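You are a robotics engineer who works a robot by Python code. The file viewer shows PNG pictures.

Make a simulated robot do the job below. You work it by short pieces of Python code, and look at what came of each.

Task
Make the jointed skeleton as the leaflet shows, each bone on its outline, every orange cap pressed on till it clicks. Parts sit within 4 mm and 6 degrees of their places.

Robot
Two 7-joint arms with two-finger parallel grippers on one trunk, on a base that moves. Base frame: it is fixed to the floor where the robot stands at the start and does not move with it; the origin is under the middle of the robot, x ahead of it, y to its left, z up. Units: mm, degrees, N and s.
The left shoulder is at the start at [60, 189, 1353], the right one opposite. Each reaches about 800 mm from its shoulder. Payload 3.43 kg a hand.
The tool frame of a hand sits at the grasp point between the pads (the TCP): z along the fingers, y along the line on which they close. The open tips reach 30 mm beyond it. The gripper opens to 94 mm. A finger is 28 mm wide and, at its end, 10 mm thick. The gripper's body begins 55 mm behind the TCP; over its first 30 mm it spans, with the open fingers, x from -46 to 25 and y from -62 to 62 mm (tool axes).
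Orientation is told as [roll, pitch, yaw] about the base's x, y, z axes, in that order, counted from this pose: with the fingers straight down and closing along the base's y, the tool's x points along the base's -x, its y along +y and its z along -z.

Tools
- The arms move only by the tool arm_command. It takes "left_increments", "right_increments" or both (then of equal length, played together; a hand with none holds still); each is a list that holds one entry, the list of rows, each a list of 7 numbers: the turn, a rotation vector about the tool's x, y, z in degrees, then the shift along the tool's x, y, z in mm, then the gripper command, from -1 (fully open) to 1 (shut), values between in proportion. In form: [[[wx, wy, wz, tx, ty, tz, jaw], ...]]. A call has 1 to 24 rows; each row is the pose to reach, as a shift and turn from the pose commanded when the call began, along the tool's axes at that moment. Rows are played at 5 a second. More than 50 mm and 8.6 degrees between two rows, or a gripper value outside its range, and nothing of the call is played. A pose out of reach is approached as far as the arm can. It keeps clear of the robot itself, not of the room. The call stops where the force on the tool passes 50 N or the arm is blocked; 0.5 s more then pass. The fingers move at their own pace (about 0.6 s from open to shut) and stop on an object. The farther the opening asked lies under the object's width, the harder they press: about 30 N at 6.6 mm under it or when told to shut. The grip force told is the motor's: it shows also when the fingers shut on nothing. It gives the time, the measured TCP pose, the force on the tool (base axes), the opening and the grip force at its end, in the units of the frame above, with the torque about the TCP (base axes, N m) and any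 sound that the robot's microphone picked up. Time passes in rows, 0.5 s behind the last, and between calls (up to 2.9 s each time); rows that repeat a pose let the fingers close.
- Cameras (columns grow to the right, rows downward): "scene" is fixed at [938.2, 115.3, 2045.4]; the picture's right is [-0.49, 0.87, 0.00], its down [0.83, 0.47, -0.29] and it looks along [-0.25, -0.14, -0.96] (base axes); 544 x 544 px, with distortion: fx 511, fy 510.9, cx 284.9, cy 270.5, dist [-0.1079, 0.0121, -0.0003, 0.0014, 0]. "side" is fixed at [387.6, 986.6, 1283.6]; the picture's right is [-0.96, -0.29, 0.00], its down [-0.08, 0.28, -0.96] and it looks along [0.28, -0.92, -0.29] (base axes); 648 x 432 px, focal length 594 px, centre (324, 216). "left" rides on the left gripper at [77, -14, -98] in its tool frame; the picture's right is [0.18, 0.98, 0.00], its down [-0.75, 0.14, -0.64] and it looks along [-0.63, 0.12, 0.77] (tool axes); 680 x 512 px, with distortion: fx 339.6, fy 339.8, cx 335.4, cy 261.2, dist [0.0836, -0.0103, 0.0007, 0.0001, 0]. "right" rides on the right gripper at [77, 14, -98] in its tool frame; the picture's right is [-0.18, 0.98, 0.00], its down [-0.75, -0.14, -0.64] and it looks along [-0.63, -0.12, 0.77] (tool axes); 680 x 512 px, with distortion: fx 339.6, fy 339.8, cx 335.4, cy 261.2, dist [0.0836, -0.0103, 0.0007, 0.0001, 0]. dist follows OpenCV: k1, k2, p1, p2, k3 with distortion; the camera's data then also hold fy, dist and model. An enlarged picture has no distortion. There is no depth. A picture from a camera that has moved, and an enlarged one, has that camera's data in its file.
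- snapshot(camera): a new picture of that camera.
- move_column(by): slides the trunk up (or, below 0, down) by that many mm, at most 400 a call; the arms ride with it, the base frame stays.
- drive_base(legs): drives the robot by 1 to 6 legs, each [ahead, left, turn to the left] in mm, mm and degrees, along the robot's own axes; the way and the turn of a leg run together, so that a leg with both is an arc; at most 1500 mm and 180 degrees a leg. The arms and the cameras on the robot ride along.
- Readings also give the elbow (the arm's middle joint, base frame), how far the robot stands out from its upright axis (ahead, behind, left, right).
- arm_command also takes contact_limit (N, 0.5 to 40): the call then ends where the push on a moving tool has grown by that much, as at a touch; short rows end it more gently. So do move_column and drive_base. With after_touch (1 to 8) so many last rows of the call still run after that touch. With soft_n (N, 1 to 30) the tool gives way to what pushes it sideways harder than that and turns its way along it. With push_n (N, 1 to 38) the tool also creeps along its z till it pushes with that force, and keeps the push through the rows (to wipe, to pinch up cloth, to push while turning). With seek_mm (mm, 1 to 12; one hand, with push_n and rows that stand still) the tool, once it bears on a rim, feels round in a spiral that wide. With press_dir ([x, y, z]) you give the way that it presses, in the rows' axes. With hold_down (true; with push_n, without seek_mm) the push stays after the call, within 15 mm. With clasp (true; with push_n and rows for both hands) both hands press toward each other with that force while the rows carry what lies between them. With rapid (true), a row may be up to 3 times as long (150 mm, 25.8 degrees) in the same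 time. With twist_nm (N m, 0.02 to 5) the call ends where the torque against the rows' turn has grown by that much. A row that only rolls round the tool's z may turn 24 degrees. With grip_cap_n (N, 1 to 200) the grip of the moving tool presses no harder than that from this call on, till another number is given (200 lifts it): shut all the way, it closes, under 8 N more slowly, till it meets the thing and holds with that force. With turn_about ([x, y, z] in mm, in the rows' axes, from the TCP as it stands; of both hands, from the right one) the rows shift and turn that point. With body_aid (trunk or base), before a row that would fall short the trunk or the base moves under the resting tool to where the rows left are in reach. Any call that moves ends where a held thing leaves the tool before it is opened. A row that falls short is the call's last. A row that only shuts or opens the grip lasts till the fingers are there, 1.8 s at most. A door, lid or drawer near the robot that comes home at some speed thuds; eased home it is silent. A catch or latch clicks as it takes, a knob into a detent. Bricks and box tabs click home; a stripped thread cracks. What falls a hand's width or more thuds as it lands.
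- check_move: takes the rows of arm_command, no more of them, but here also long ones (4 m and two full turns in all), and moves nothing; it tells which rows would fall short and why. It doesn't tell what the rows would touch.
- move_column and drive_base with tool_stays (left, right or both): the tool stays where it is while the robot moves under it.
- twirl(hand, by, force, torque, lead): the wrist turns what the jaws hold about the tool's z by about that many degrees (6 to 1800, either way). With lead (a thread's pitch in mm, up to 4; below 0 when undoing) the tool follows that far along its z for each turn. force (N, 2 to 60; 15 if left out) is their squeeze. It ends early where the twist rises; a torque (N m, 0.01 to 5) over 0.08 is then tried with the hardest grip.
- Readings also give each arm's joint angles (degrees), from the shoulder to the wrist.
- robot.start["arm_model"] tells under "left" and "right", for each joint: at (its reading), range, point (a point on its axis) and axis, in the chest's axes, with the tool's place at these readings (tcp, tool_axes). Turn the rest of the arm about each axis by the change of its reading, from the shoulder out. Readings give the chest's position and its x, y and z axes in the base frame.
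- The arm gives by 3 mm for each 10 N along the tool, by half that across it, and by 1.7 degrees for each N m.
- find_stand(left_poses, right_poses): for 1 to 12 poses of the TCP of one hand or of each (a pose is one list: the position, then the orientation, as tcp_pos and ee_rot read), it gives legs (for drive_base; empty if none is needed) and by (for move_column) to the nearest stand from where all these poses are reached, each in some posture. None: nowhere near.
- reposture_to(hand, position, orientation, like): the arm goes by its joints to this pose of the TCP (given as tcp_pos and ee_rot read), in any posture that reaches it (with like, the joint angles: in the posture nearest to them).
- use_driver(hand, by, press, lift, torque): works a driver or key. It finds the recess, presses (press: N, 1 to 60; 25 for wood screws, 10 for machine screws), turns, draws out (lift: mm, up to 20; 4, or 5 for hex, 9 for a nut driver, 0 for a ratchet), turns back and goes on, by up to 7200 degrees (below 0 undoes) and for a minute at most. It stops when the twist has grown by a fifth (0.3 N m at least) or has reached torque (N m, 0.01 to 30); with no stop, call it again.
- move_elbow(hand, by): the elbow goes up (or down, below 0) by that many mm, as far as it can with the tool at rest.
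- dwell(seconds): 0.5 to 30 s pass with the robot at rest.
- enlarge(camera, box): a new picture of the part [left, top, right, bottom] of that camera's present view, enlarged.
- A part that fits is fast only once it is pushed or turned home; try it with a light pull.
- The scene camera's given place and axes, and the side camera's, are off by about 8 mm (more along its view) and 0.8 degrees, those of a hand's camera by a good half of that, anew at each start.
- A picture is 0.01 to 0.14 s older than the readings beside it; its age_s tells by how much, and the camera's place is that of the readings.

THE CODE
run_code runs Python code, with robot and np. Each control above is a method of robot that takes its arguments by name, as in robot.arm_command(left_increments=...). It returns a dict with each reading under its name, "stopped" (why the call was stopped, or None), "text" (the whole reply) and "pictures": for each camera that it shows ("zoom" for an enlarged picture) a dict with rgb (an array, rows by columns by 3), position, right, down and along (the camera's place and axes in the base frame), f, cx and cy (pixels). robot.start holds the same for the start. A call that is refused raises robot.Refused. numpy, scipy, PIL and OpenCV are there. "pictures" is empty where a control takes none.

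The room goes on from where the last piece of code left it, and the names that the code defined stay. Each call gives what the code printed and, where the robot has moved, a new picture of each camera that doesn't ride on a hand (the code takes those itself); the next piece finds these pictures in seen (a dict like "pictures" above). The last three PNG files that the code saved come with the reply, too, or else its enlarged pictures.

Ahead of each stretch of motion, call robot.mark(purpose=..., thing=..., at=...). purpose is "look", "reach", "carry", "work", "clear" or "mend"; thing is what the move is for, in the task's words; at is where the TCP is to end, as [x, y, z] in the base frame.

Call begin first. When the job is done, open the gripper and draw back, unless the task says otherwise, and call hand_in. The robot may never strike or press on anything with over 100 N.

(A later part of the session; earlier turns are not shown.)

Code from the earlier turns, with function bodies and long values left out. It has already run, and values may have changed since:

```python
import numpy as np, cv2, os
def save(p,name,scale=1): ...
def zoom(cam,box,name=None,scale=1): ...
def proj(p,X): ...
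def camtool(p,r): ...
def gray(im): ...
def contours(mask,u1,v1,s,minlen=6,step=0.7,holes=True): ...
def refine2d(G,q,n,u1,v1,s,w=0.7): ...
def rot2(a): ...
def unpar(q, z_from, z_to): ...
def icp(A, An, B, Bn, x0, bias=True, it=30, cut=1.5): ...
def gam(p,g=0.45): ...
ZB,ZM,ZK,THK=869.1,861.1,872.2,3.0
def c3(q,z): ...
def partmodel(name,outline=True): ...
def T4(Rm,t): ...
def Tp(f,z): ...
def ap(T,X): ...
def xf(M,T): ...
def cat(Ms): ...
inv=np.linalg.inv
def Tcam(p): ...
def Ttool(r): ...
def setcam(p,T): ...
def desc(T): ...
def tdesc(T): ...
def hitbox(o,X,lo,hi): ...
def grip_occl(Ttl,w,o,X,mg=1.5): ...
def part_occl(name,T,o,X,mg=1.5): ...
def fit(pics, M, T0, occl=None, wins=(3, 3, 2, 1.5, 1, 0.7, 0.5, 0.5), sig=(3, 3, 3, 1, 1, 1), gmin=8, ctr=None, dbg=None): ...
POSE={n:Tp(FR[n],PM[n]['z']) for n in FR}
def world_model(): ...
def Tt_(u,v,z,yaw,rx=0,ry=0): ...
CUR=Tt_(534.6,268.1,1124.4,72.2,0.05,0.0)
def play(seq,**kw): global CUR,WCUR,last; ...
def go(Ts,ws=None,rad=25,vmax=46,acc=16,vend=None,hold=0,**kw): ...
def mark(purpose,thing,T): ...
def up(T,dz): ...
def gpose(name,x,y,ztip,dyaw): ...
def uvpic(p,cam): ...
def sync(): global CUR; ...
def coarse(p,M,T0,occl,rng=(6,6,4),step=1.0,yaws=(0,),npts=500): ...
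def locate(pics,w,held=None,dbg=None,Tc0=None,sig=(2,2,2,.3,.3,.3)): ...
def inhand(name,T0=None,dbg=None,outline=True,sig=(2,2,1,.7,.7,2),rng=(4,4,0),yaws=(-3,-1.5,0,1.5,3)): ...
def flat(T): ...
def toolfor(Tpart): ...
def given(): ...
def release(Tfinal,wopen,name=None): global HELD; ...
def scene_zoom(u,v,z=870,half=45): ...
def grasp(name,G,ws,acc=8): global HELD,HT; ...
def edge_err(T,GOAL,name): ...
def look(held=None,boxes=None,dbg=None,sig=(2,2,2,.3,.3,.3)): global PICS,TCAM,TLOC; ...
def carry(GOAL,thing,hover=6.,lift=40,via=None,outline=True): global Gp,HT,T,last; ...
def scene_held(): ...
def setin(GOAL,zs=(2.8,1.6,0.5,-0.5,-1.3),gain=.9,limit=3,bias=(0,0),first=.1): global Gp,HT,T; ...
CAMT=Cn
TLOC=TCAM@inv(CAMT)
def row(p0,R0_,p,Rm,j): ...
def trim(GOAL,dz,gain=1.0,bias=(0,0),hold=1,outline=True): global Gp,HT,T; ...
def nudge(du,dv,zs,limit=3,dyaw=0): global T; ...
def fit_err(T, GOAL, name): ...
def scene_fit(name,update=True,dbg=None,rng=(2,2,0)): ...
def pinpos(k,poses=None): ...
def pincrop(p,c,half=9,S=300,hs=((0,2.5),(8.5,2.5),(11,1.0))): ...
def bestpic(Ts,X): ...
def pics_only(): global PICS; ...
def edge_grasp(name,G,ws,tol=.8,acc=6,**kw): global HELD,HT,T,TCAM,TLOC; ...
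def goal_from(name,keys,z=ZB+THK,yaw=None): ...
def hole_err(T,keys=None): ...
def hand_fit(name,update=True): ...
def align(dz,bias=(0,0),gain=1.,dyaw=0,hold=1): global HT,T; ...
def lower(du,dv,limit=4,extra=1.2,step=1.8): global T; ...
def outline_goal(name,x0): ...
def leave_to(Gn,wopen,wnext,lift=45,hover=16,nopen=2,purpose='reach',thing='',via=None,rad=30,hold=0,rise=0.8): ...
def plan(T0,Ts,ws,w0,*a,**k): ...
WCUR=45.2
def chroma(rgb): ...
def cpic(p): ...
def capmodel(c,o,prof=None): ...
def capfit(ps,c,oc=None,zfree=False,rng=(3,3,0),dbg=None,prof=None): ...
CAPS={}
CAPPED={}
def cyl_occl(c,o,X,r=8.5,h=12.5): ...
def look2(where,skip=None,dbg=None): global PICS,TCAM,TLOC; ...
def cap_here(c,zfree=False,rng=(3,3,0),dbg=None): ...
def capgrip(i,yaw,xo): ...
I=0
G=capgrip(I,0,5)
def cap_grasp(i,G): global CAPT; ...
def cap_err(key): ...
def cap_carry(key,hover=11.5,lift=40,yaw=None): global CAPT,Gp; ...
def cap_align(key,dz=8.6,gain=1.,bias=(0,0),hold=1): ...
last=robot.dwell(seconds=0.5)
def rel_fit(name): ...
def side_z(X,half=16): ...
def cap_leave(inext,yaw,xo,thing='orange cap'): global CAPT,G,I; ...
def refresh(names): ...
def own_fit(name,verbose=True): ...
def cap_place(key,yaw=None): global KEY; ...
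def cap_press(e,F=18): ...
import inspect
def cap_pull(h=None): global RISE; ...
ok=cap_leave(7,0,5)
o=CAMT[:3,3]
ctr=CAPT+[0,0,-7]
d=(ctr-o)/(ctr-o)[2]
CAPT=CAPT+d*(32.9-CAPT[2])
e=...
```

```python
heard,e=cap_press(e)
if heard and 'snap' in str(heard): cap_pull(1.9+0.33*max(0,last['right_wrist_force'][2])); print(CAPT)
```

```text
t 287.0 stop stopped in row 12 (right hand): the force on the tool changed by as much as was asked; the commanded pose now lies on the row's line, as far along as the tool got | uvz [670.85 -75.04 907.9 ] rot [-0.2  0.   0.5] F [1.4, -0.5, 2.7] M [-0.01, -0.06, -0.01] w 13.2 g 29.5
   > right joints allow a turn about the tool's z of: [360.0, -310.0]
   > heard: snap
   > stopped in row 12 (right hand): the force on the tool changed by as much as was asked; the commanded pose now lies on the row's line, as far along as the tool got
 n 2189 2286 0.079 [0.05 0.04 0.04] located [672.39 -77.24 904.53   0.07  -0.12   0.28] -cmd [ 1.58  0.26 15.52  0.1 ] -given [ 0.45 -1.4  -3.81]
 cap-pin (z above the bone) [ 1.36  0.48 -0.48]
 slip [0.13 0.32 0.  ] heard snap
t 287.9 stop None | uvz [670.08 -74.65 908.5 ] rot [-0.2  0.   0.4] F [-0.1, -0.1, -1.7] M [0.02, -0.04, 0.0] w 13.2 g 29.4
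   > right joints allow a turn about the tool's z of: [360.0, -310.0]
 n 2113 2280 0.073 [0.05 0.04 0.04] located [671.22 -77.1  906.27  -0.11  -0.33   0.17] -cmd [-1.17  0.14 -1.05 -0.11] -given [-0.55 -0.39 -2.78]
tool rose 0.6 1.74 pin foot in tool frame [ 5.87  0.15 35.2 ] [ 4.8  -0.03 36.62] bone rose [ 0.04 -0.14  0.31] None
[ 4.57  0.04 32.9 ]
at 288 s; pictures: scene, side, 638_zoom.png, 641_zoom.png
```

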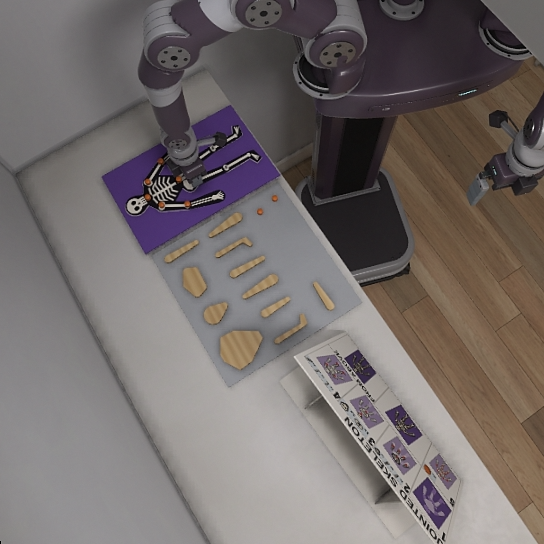

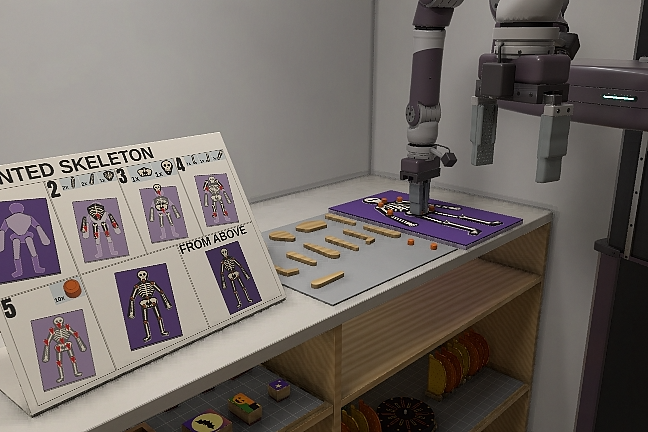

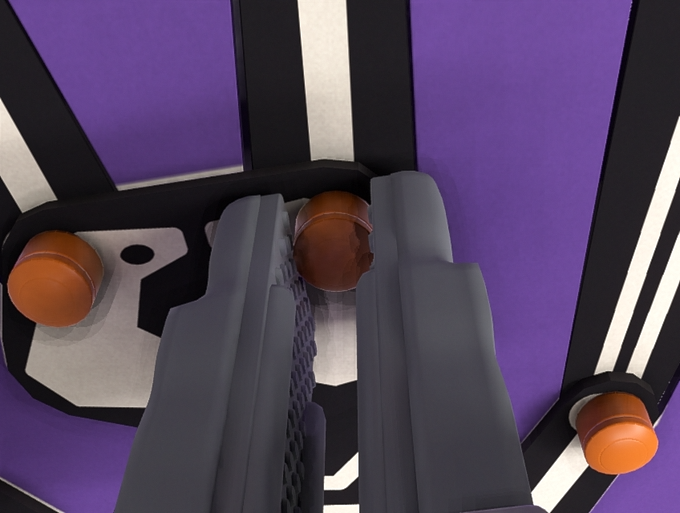

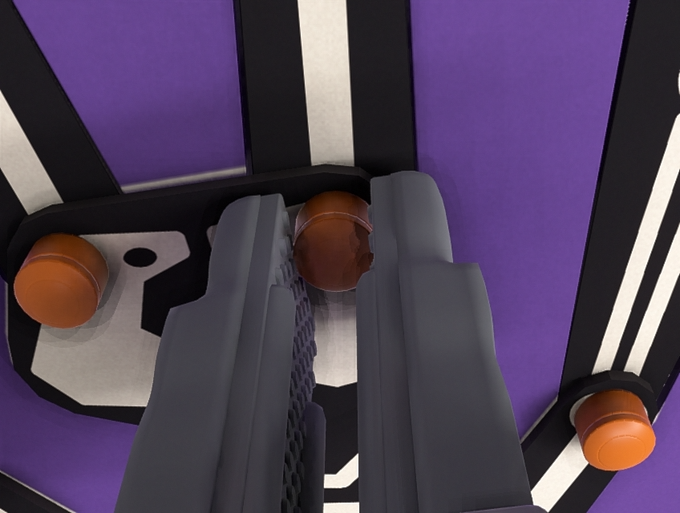

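```python
T_,info=rel_fit('pelvis'); pl=ap(inv(POSE['pelvis']),pinpos('hipL')+[0,0,THK])
print(desc(T_),info['n'],info['sd']); print('pelvis at the hip rose',ap(T_,pl)-ap(POSE['pelvis'],pl))
p=side_z([667,-78,872],12)
```

```text
[ 705.37 -101.85  872.43    0.84    0.2    -0.34] 178 [0.48 0.33 0.74 0.28 0.42 0.27]
pelvis at the hip rose [ 0.61 -0.07  0.81]
at 288 s; pictures: 643_zoom.png
```

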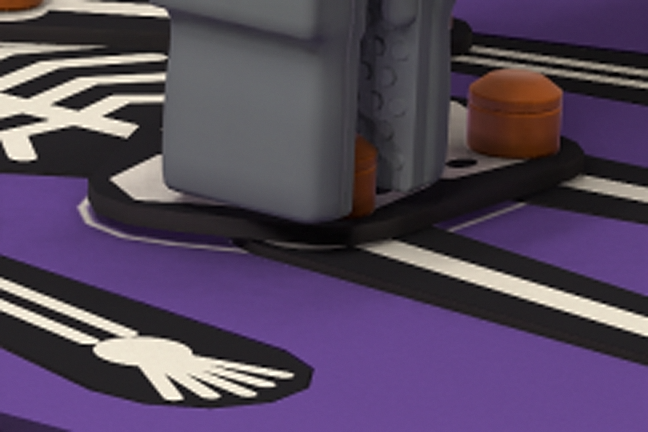

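```python
ok=cap_leave(8,0,5); print(ok)
refresh(['rib','pelvis','thighA','thighB','shinR','shinL'])
p=side_z([640,-100,872])
```

```text
rows 13
t 291.4 stop None | uvz [578.26  83.56 911.2 ] rot [-0.2  0.1  0.5] F [0.2, -0.9, 0.0] M [0.0, -0.01, 0.0] w 26.0 g 0.0
   > right joints allow a turn about the tool's z of: [160.0, -180.0]
 n 505 530 0.078 [0.12 0.13 0.29] located [580.64  82.13 908.35  -0.22   0.07   0.1 ] -cmd [-0.22  0.93 -1.25  0.1 ] -given [-0.42 -0.77 -4.2 ]
 cap 8 moved [ 0.11  0.12 -0.  ] 266 288 0.087
True
   rib [ 0.04  0.1  -0.13];   pelvis [ 0.06  0.2  -0.23];   thighA [-0.    0.06  0.05];   thighB [0.04 0.7  0.5 ];   shinR hidden;   shinL hidden;
at 291 s; pictures: scene, side, 651_zoom.png, 652_zoom.png, 653_zoom.png
```

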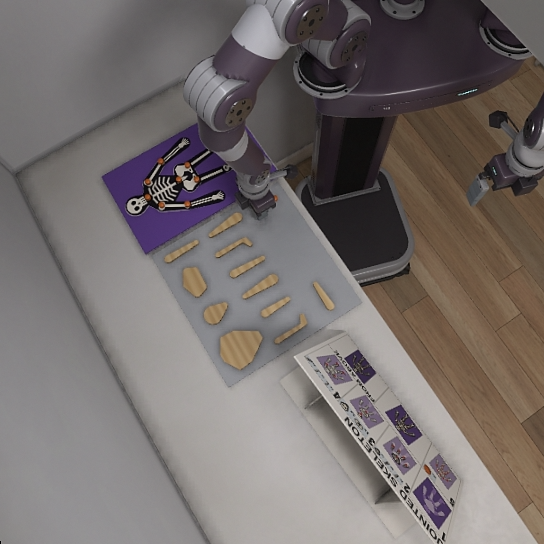

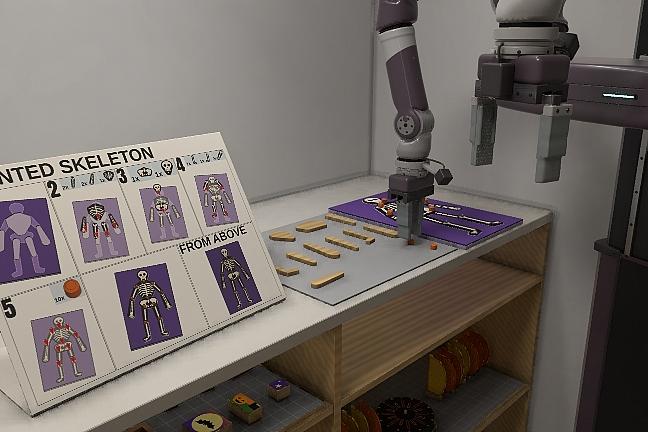

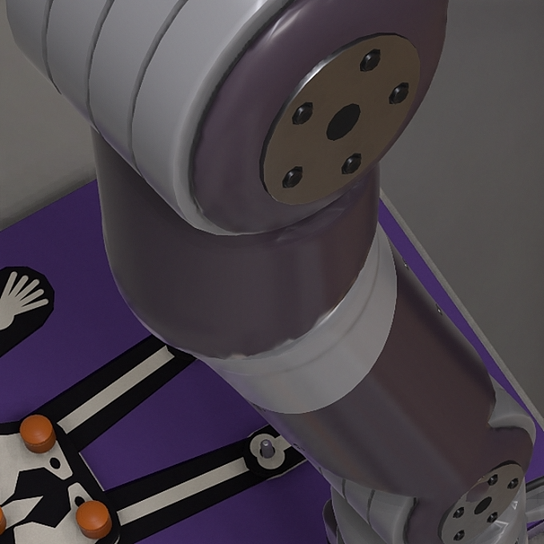

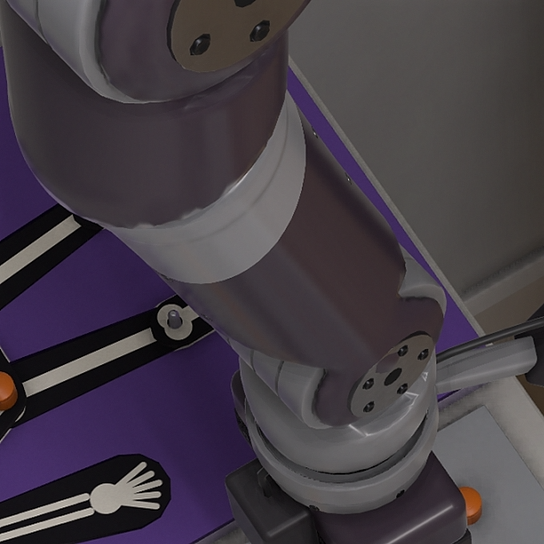

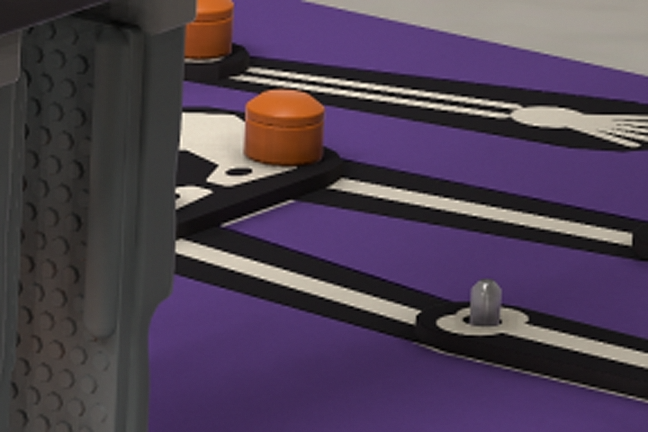

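```python
cap_grasp(I,G)
if 11<last['right_gripper_width']<15:
    KEY='kneeR'; e=cap_carry(KEY); own_fit('thighA'); own_fit('shinR'); e=cap_err(KEY)
    p=side_z(list(pinpos('kneeR')+[0,0,8]),10)
```

```text
t 293.4 stop None | uvz [580.04  82.13 896.3 ] rot [ 0.   0.2 -0.1] F [0.5, -0.2, -0.6] M [0.01, 0.03, 0.03] w 12.8 g 27.7
   > right joints allow a turn about the tool's z of: [160.0, -180.0]
 n 263 273 0.085 [0.09 0.18 0.33] located [581.21  81.22 893.92  -0.13   0.17  -0.29] -cmd [ 0.23 -0.1   0.32 -0.39] -given [-0.3  -0.19 -3.64]
 cap in tool [ 5.44  0.04 32.84] 89 106 0.043
rows 14
t 296.3 stop None | uvz [ 592.05 -133.02  919.3 ] rot [0.  0.2 0. ] F [0.8, -0.5, 0.2] M [0.01, -0.02, 0.0] w 12.8 g 28.4
   > right joints allow a turn about the tool's z of: [360.0, -290.0]
 n 1777 1817 0.075 [0.12 0.05 0.08] located [ 592.86 -136.84  916.85    0.08   -0.31   -0.09] -cmd [ 0.84 -1.26  0.41  0.2 ] -given [-1.95 -1.98 -2.65]
 slip in hand [-0.06 -0.07  0.  ] 97 106
 cap-pin (z above the bone) [ 1.08 -1.3  11.88]
  own thighA hidden
  own shinR [-0.04  0.04  0.12] 298 298 [0.11 0.04 0.09] 
 cap-pin (z above the bone) [ 1.08 -1.3  11.88]
at 296 s; pictures: scene, side, 657_zoom.png, 660_zoom.png, 661_zoom.png
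```

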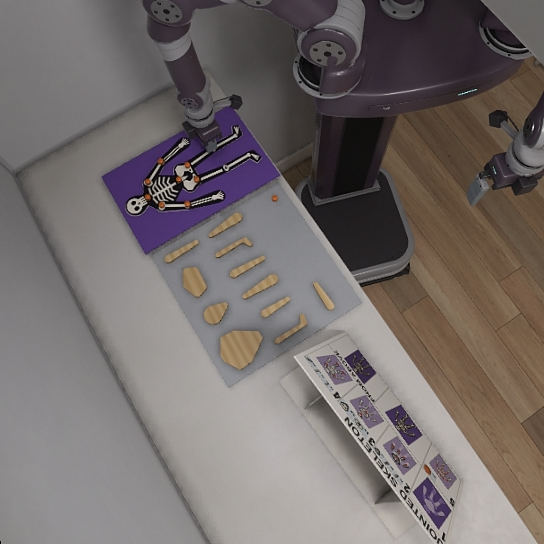

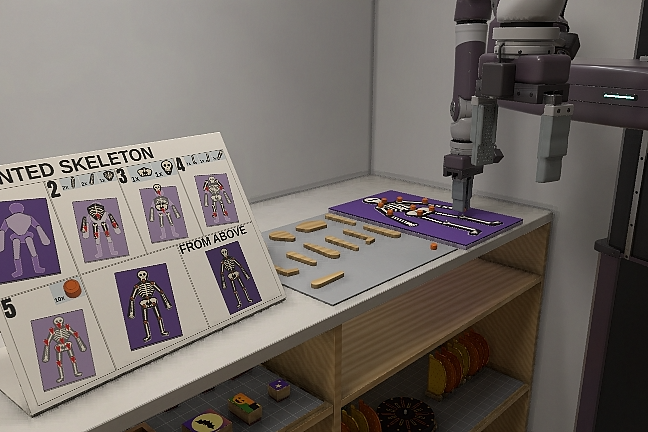

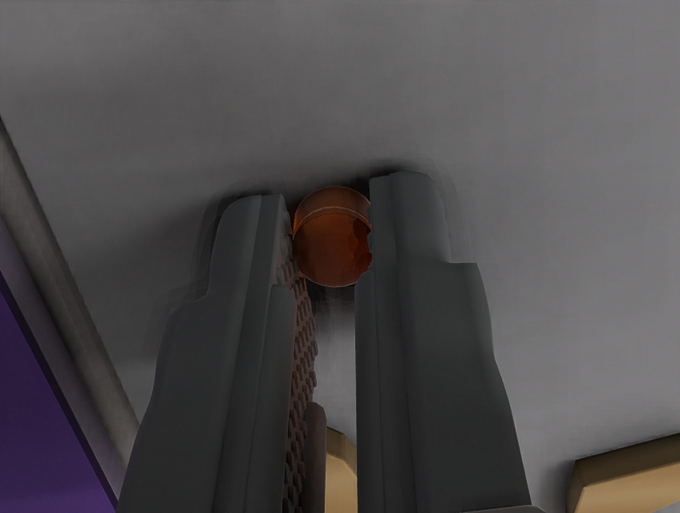

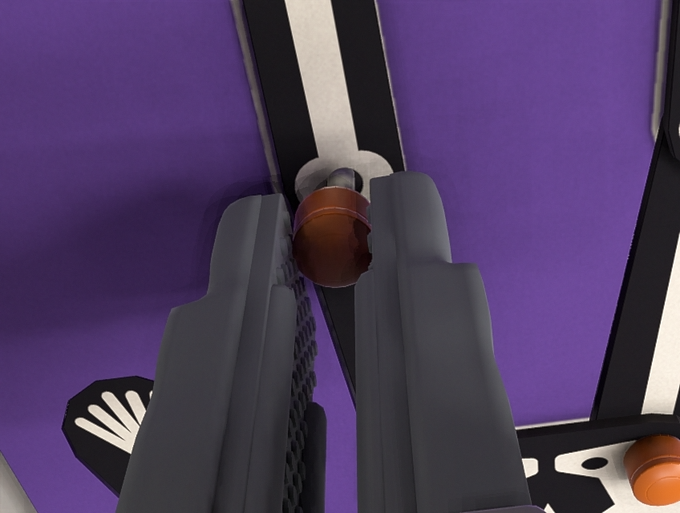

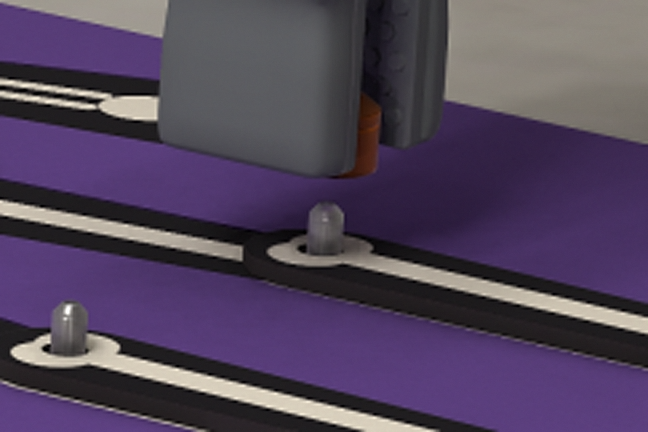

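```python
import cv2
from PIL import Image
def pin_overlay(key,r=2.5,name='pin.png'):
    p=setcam(PICS[-1],TCAM); c=pinpos(key); a=np.linspace(0,2*np.pi,60)
    pc=np.array(projU(p,c[None]+[0,0,3]))[0] if 'projU' in globals() else None
    return p,c
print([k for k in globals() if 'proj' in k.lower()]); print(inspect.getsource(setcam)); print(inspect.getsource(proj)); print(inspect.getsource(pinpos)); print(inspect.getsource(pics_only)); print(pinpos('kneeR'),desc(POSE['shinR']))
```

```text
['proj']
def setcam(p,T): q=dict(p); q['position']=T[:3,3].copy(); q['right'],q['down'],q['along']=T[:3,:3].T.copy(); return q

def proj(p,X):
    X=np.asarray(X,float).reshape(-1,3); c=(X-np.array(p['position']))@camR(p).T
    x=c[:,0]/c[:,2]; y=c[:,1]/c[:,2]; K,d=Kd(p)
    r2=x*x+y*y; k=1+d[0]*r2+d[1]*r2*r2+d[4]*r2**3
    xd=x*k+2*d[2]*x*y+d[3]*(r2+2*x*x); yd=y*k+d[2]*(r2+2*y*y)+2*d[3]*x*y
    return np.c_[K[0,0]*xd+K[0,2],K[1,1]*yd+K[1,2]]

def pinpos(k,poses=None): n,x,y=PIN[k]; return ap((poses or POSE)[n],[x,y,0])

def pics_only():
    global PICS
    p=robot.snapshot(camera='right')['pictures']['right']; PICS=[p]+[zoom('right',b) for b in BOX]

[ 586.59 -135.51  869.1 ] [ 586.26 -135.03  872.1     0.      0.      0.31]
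at 296 s; pictures: none, as the robot has not moved
```

```python
def pin_overlay(key,upper,r=2.5,rh=3.3,name='pin.png',S=8):
    p=setcam(PICS[-1],TCAM); c=pinpos(key); a=np.linspace(0,2*np.pi,48)
    ring=lambda c,r,z:np.c_[c[0]+r*np.cos(a),c[1]+r*np.sin(a),np.full(len(a),z)]
    q=proj(p,c+[0,0,3])[0]; x0,y0=int(q[0])-45,int(q[1])-35
    im=cv2.resize(np.ascontiguousarray((255*(p['rgb'][y0:y0+70,x0:x0+90]/255.)**.7).astype(np.uint8)),None,fx=S,fy=S,interpolation=cv2.INTER_CUBIC)
    for X,col in ((ring(c,r,869.1),(0,255,0)),(ring(c,r,874.),(0,255,255)),(ring(POSE[upper][:3,3],rh,872.1),(255,0,0))):
        for u in (proj(p,X)-[x0,y0]+.5)*S: cv2.circle(im,(int(u[0]),int(u[1])),1,col,-1)
    Image.fromarray(im).save(name)
pin_overlay('kneeR','shinR')
```

```text
at 296 s; pictures: pin.png
```

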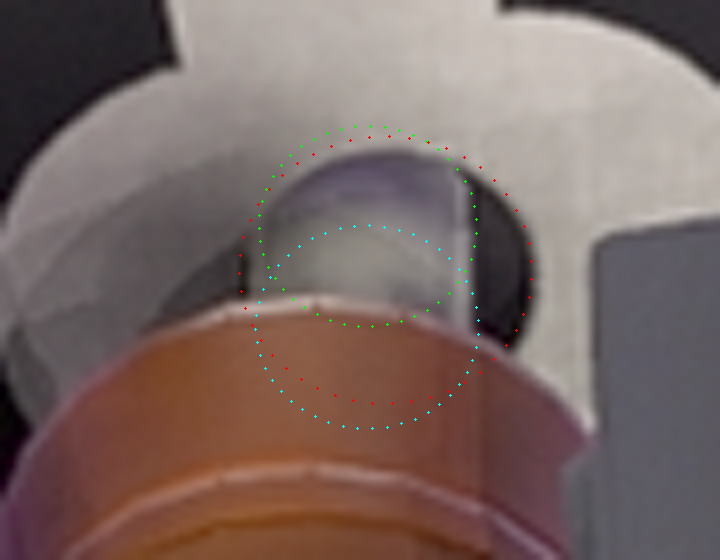

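```python
POSE['thighA']=POSE['thighA'].copy(); POSE['thighA'][:2,3]+=[-.3,-.1]
e=cap_align('kneeR',dz=8.8,gain=.8)
if np.linalg.norm(e[:2])<1.15:
    heard,e=cap_press(e)
    if heard and 'snap' in str(heard):
        z_a=side_z(list(pinpos('kneeR')+[0,0,5]),12); sync(); h=1.7+0.33*max(0,last['right_wrist_force'][2]); TL0=TLOC.copy()
        mark('work','orange cap',up(CUR,h)); play([(up(CUR,z),WCUR) for z in (h/2,h,h)]); look2('board'); print('rose',TLOC[2,3]-TL0[2,3])
        z_b=side_z(list(pinpos('kneeR')+[0,0,5]),12)
        Image.fromarray(np.vstack([z_a['rgb'],z_b['rgb']])).save('pull.png')
```

```text
t 297.0 stop None | uvz [ 591.63 -133.93  915.6 ] rot [0.  0.3 0. ] F [0.2, 0.7, 0.4] M [-0.03, 0.03, -0.02] w 12.8 g 28.6
   > right joints allow a turn about the tool's z of: [360.0, -290.0]
 n 1728 1771 0.07 [0.11 0.04 0.08] located [ 591.64 -135.56  913.67    0.15   -0.22   -0.07] -cmd [-0.12  0.31 -0.09  0.02] -given [-1.04 -0.54 -2.69]
 cap-pin (z above the bone) [0.1  0.11 8.72]
t 299.8 stop stopped in row 11 (right hand): the force on the tool changed by as much as was asked; the commanded pose now lies on the row's line, as far along as the tool got | uvz [ 591.44 -133.57  907.6 ] rot [-0.1  0.1  0. ] F [0.6, -0.3, 3.7] M [-0.04, 0.0, 0.02] w 12.8 g 27.8
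   > right joints allow a turn about the tool's z of: [360.0, -290.0]
   > heard: snap
   > stopped in row 11 (right hand): the force on the tool changed by as much as was asked; the commanded pose now lies on the row's line, as far along as the tool got
 n 1464 1507 0.071 [0.12 0.04 0.08] located [ 592.2  -136.38  904.35    0.01   -0.35   -0.08] -cmd [ 0.63 -0.75 16.18 -0.01] -given [-0.97 -1.82 -2.71]
 cap-pin (z above the bone) [ 0.73 -0.79 -0.61]
 slip [ 0.01  0.05 -0.  ] heard snap
t 300.6 stop None | uvz [ 591.2  -134.83  909.1 ] rot [0.  0.2 0. ] F [0.7, -1.1, -1.1] M [-0.04, -0.03, 0.02] w 12.8 g 27.6
   > right joints allow a turn about the tool's z of: [360.0, -290.0]
 n 1330 1561 0.093 [0.14 0.05 0.1 ] located [ 591.83 -136.28  906.24   -0.     -0.35   -0.03] -cmd [-0.37  0.11 -1.03  0.05] -given [-0.3  -0.41 -3.45]
rose 1.8883788468697276
at 301 s; pictures: scene, side, pull.png
```

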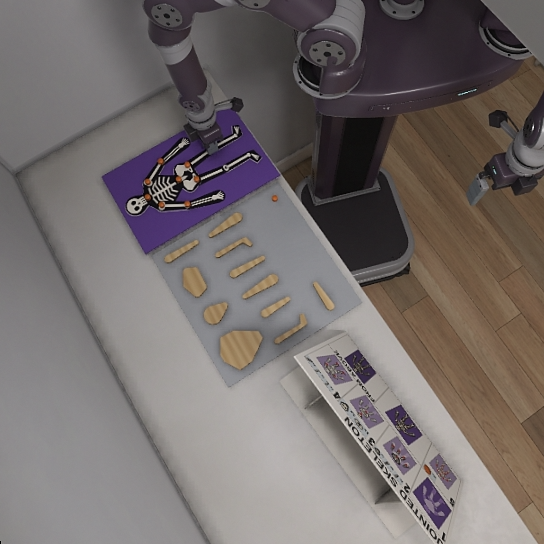

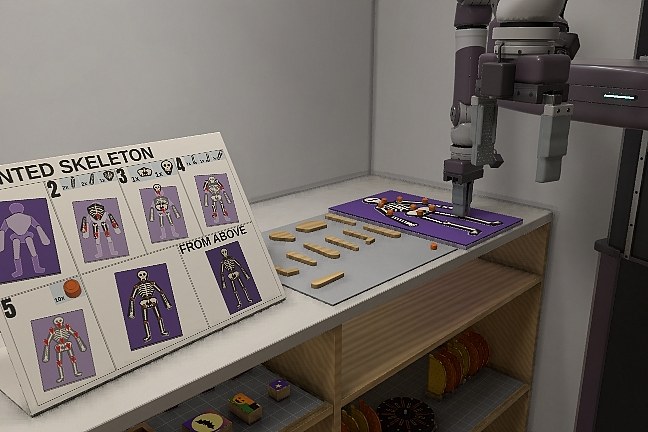

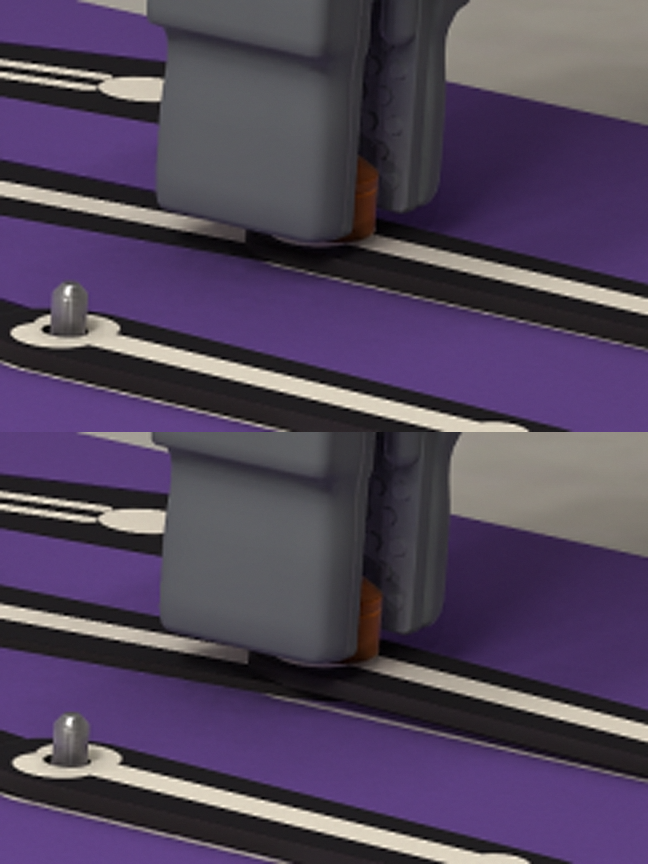

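```python
ok=cap_leave(9,0,5); print(ok)
refresh(['rib','pelvis','thighA','thighB','shinR','shinL'])
p=side_z([580,-100,872],20)
```

```text
rows 14
t 304.0 stop None | uvz [528.36  73.67 913.1 ] rot [-0.1  0.2  0. ] F [-0.5, 0.1, 0.4] M [-0.01, -0.01, 0.02] w 25.7 g 0.0
   > right joints allow a turn about the tool's z of: [160.0, -180.0]
Traceback (most recent call last):
  File "code84", line 10, in cap_leave
    look2('mat',skip=I); c,info=cap_here(CAPS[I],rng=(4,4,0)); d=c-CAPS[I]; print(' cap',I,'moved',d,info['n'],info['of'],info['mad'])
    ~~~~~^^^^^^^^^^^^^^
  File "code76", line 32, in look2
    T_,info=fit(ps,M,T_,oc,ctr=Tt[:3,3],sig=(2,2,2,.25,.25,.25),dbg=dbg,wins=(1.5,1.5,1,1,.7,.5,.5),gmin=gmin)
            ~~~^^^^^^^^^^^^^^^^^^^^^^^^^^^^^^^^^^^^^^^^^^^^^^^^^^^^^^^^^^^^^^^^^^^^^^^^^^^^^^^^^^^^^^^^^^^^^^^
  File "code20", line 47, in fit
    x=np.zeros(7); Q0=ap(T0,M['Q']); N0=M['N']@T0[:3,:3].T; ctr=Q0.mean(0) if ctr is None else np.array(ctr); oks=None
                      ~~^^^^^^^^^^^
  File "code20", line 15, in ap
    def ap(T,X): return np.asarray(X)@T[:3,:3].T+T[:3,3]
                                      ~^^^^^^^
TypeError: 'NoneType' object is not subscriptable
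at 304 s; pictures: scene, side, 677_zoom.png
```

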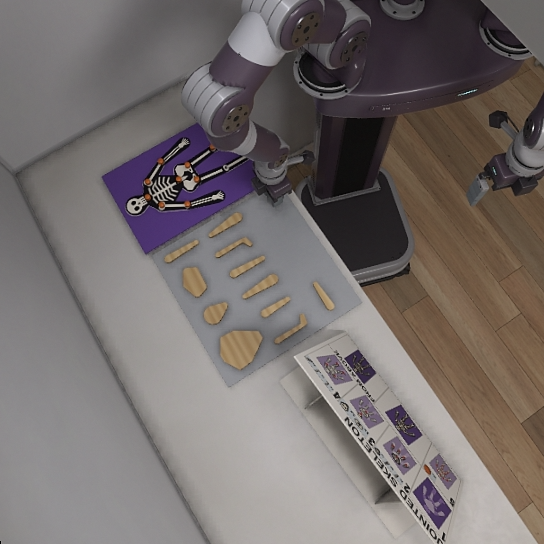

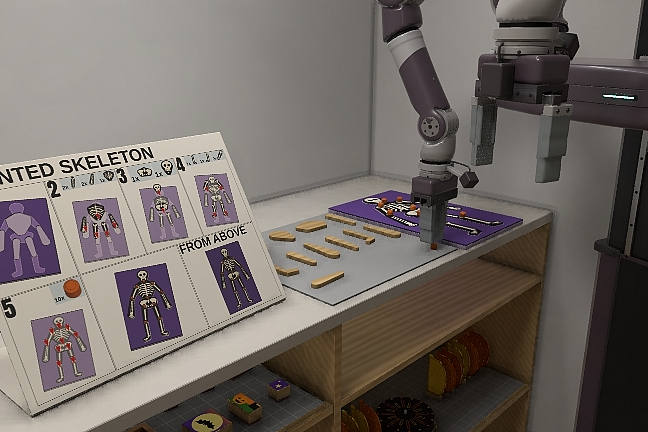

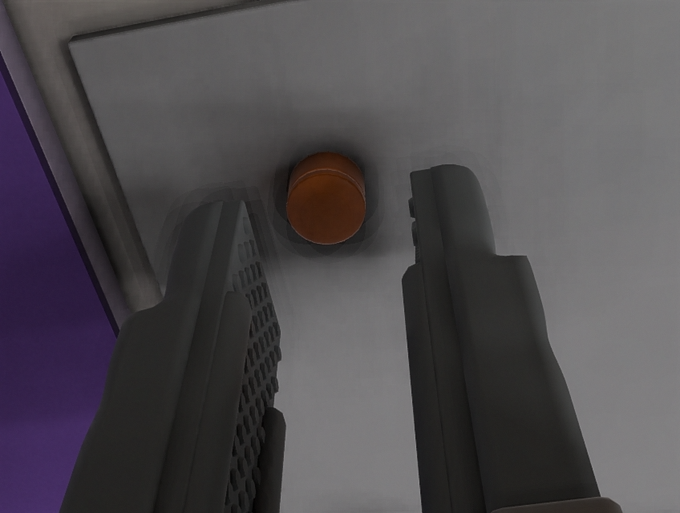

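```python
save(PICS[0],'wide.png',1)
try:
    look2('board')
except Exception as ex: print('fail',ex)
c,info=cap_here(CAPS[9],rng=(4,4,0)); print(c-CAPS[9],info['n'],info['of'],info['mad'], tdesc(CUR))
```

```text
n 590 641 0.085 [0.34 0.46 0.63] located [530.46  72.62 909.65  -0.01  -0.11  -0.26] -cmd [-0.37  2.24  0.05 -0.26] -given [-0.02 -0.59 -1.87]
[-0.03  0.32 -0.  ] 279 288 0.072 [530.83  70.38 909.6    0.     0.     0.  ]
at 304 s; pictures: wide.png
```

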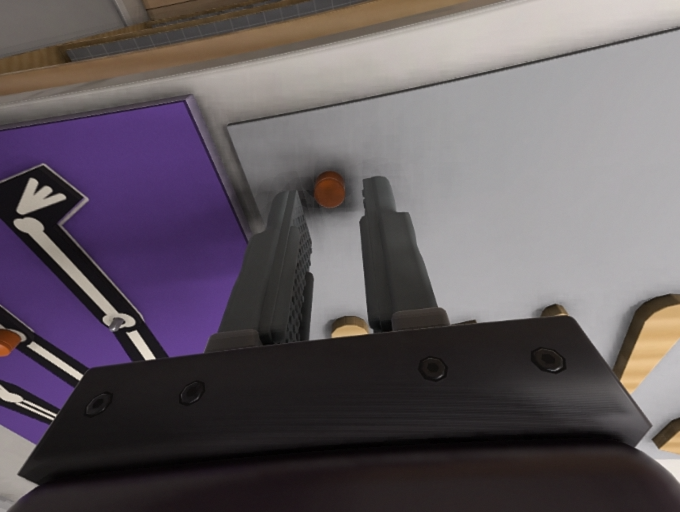

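```python
CAPS[9]=c; G=capgrip(9,0,5)
sync(); g=tdesc(G); a=tdesc(CUR); G=Tt_(g[0],g[1],g[2],a[5])
play(plan(CUR,[G],[WCUR],WCUR,acc=7)+[(G,w) for w in (WCUR,19,13,6,6)])
c0=CAPS.pop(9); CAPT=ap(inv(G),c0); look2('board')
c,info=cap_here(c0); CAPT=ap(inv(TLOC),c); print(' cap in tool',CAPT,info['n'],info['of'],info['mad'],c-c0)
if 11<last['right_gripper_width']<15 and 31<CAPT[2]<34 and abs(CAPT[1])<.6:
    KEY='kneeL'; e=cap_carry(KEY); own_fit('thighB'); own_fit('shinL'); e=cap_err(KEY)
    pin_overlay('kneeL','shinL'); save(side_z(list(pinpos('kneeL')+[0,0,8]),10),'sd.png',1); save(PICS[-1],'h.png',1); print(pinpos('kneeL'),desc(POSE['shinL']))
```

```text
t 306.1 stop None | uvz [529.24  70.52 896.  ] rot [-0.1  0.4  0. ] F [-0.3, 0.1, 0.4] M [0.02, 0.01, -0.01] w 12.6 g 28.6
   > right joints allow a turn about the tool's z of: [160.0, -180.0]
 n 425 472 0.059 [0.41 0.61 0.82] located [530.85  69.25 892.55  -0.07   0.1   -0.17] -cmd [ 0.05 -1.45 -1.05  0.09] -given [-1.93 -1.64 -3.8 ]
 cap in tool [ 5.12  0.24 31.46] 82 102 0.065 [-0.12 -1.23 -0.  ]
rows 12
t 308.6 stop None | uvz [589.54 -65.04 918.6 ] rot [ 0.1  0.  -0.1] F [0.8, -0.2, -0.9] M [-0.02, 0.0, 0.01] w 12.6 g 29.2
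   > right joints allow a turn about the tool's z of: [200.0, -140.0]
 n 2118 2143 0.101 [0.07 0.03 0.05] located [591.85 -67.19 915.74   0.09  -0.35  -0.05] -cmd [0.49 0.64 0.68 0.12] -given [-0.82 -0.6  -2.57]
 slip in hand [ 0.01 -0.06 -0.  ] 82 104
 cap-pin (z above the bone) [ 0.67  0.62 12.15]
  own thighB [ 0.   -0.21  0.  ] 66 66 [0.02 0.13 0.32] 
  own shinL [0.6  0.08 0.18] 271 271 [0.11 0.04 0.09] 
 cap-pin (z above the bone) [ 0.67  0.83 12.15]
[586.24 -67.78 869.1 ] [586.41 -67.45 872.1    0.     0.     0.39]
at 309 s; pictures: scene, side, pin.png, sd.png, h.png
```

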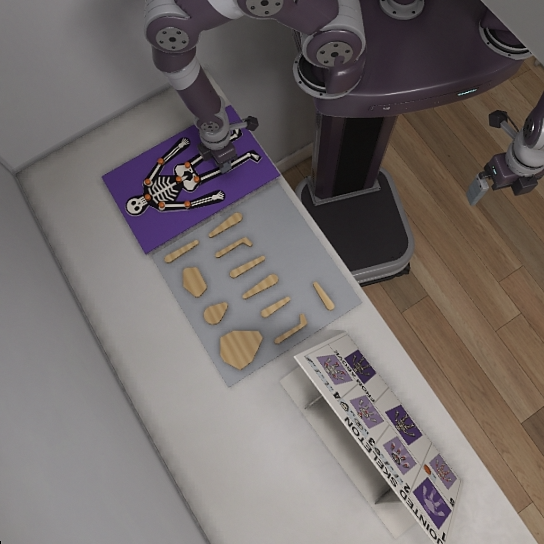

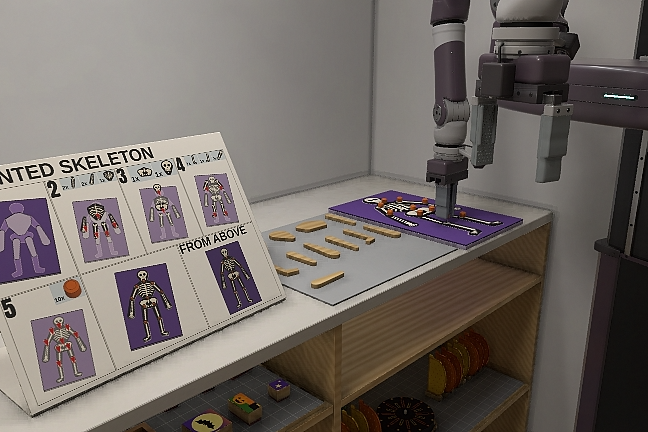

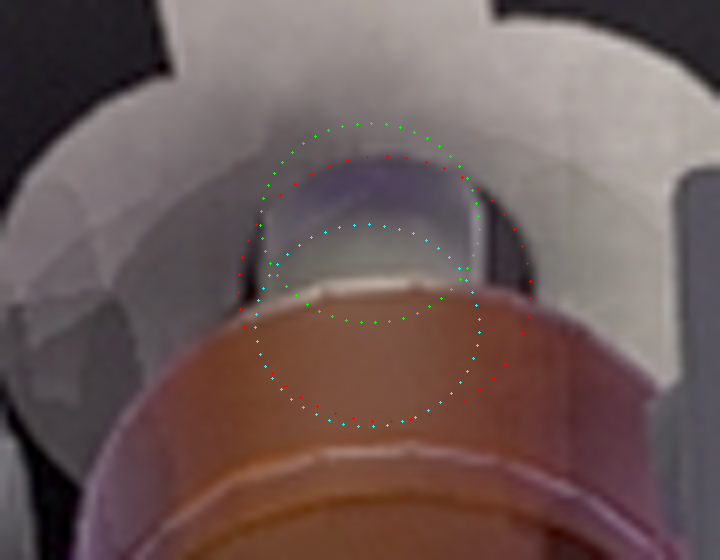

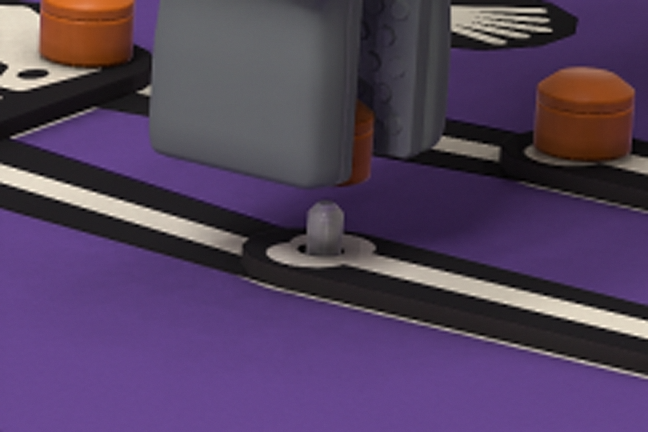

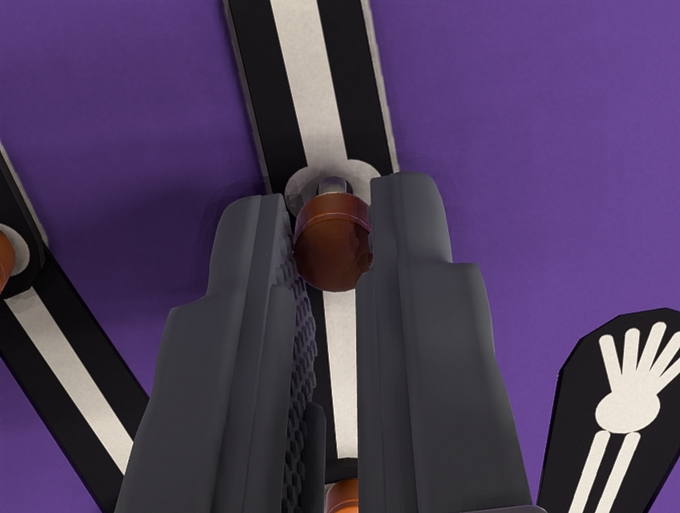

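```python
o=CAMT[:3,3]; ctr=CAPT+[0,0,-7]; d=(ctr-o)/(ctr-o)[2]; CAPT=CAPT+d*(31.9-CAPT[2]); print(CAPT)
e=cap_align('kneeL',dz=8.8,gain=.7)
if np.linalg.norm(e[:2])<1.15:
    heard,e=cap_press(e)
    if heard and 'snap' in str(heard):
        z_a=side_z(list(pinpos('kneeL')+[0,0,5]),12); sync(); h=1.6+0.33*max(0,last['right_wrist_force'][2]); TL0=TLOC.copy()
        mark('work','orange cap',up(CUR,h)); play([(up(CUR,z),WCUR) for z in (h/2,h,h)]); look2('board'); print('rose',TLOC[2,3]-TL0[2,3])
        z_b=side_z(list(pinpos('kneeL')+[0,0,5]),12)
        Image.fromarray(np.vstack([z_a['rgb'],z_b['rgb']])).save('pull.png')
```

```text
[ 4.88  0.13 31.9 ]
t 309.3 stop None | uvz [588.94 -66.04 914.1 ] rot [ 0.1  0.  -0.1] F [-0.3, -0.4, 0.2] M [-0.02, 0.01, -0.01] w 12.6 g 28.8
   > right joints allow a turn about the tool's z of: [200.0, -140.0]
 n 2080 2089 0.081 [0.07 0.03 0.05] located [591.11 -68.07 912.92   0.12  -0.34  -0.05] -cmd [-0.08 -0.33  0.09 -0.  ] -given [-0.64 -0.13 -1.91]
 cap-pin (z above the bone) [ 0.19 -0.08  8.89]
t 311.9 stop stopped in row 10 (right hand): the force on the tool changed by as much as was asked; the commanded pose now lies on the row's line, as far along as the tool got | uvz [590.81 -67.42 907.9 ] rot [ 0.1 -0.1 -0.1] F [2.6, -0.1, 0.7] M [-0.03, -0.1, 0.0] w 12.6 g 28.9
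   > right joints allow a turn about the tool's z of: [200.0, -140.0]
   > heard: snap
   > stopped in row 10 (right hand): the force on the tool changed by as much as was asked; the commanded pose now lies on the row's line, as far along as the tool got
 n 1732 1856 0.135 [0.07 0.03 0.05] located [591.3  -68.46 904.35   0.09  -0.26  -0.09] -cmd [ 0.32 -0.45 16.93 -0.04] -given [-1.02 -0.98 -3.26]
 cap-pin (z above the bone) [ 0.33 -0.49  0.32]
 slip [ 0.02 -0.08 -0.  ] heard snap
t 312.6 stop None | uvz [588.6  -66.67 908.8 ] rot [ 0.1 -0.1 -0.1] F [1.1, -0.3, -0.7] M [-0.03, -0.06, 0.04] w 12.6 g 28.9
   > right joints allow a turn about the tool's z of: [200.0, -140.0]
 n 1865 1899 0.126 [0.07 0.03 0.06] located [590.84 -67.84 905.91   0.09  -0.36  -0.07] -cmd [-0.46  0.63 -0.26  0.02] -given [-0.57 -0.48 -3.33]
rose 1.5688924139981282
at 313 s; pictures: scene, side, pull.png
```

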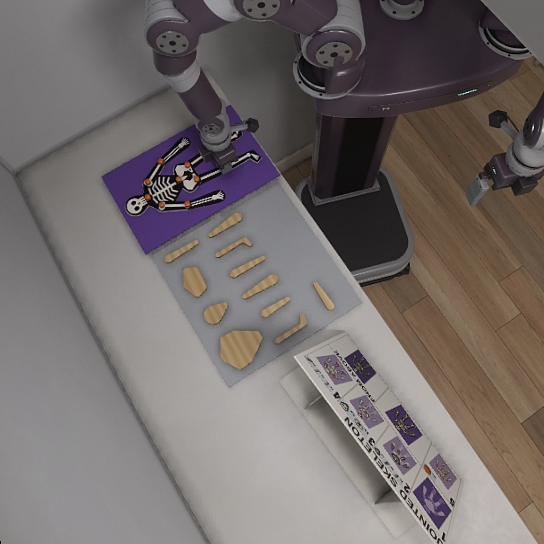

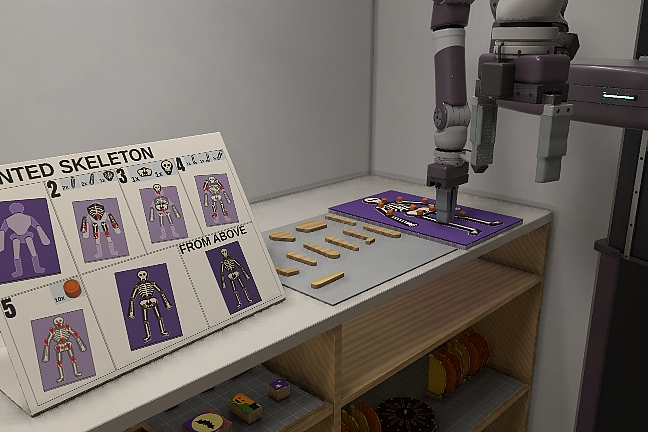

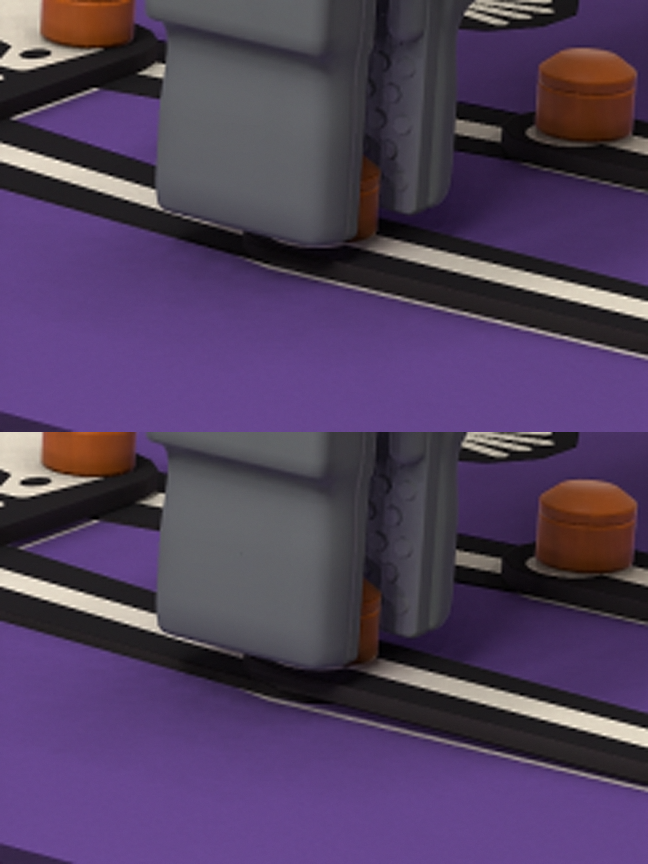

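```python
CAPPED[KEY]=pinpos(KEY)+[0,0,THK]; CAPT=None
sync(); a=up(CUR,-1.3); END=Tt_(540,200,1030,0)
mark('clear','orange cap',END)
seq=[(a,WCUR),(a,26),(up(a,.5),26)]; seq+=plan(seq[-1][0],[up(a,60),END],[26,94],26,40,46,8.2,14,7)
print(len(seq)); play(seq)
refresh(list(POSE))
print({k:desc(v) for k,v in POSE.items()})
p1=zoom('scene',[95,85,285,275]); save(p1,'final_top.png',2)
p2=zoom('side',[350,170,520,260]); save(p2,'final_side.png',2)
```

```text
15
t 316.8 stop None | uvz [ 538.59  200.98 1031.2 ] rot [0. 0. 0.] F [-0.6, -0.1, 0.2] M [-0.02, 0.02, -0.01] w 93.6 g 0.1
   > right joints allow a turn about the tool's z of: [290.0, -360.0]
   rib [-0.   -0.17  0.24];   skull [-0.01 -0.06  0.05];   pelvis [-0.17 -0.34  0.01];   thighB [-0.01 -0.26 -0.1 ];   thighA [-0.02 -0.14  0.2 ];   foreA [ 0. -0. -0.];   foreB [ 0.  0. -0.];   uarmA [ 0.   -0.03  0.02];   uarmB [0.1  0.14 0.  ];   shinR [ 0.03 -0.66 -0.6 ];   shinL [ 0.35 -0.01 -0.06];
{'rib': array([ 774.87, -102.27,  869.1 ,    0.  ,    0.  ,    0.07]), 'skull': array([ 795.23, -102.56,  872.1 ,    0.  ,    0.  ,    0.99]), 'pelvis': array([ 704.79, -101.71,  872.1 ,    0.  ,    0.  ,   -0.23]), 'thighB': array([666.68, -77.45, 869.1 ,   0.  ,   0.  ,  -6.77]), 'thighA': array([ 666.24, -125.96,  869.1 ,    0.  ,    0.  ,    7.17]), 'foreA': array([719.02, -29.95, 869.1 ,   0.  ,   0.  , -14.32]), 'foreB': array([ 719.04, -173.54,  869.1 ,    0.  ,    0.  ,   14.35]), 'uarmA': array([774.98, -64.25, 872.1 ,   0.  ,   0.  , -31.41]), 'uarmB': array([ 775.09, -140.41,  872.1 ,    0.  ,    0.  ,   31.09]), 'shinR': array([ 586.29, -135.7 ,  872.1 ,    0.  ,    0.  ,   -0.29]), 'shinL': array([586.77, -67.46, 872.1 ,   0.  ,   0.  ,   0.33])}
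at 317 s; pictures: scene, side, final_top.png, final_side.png
```

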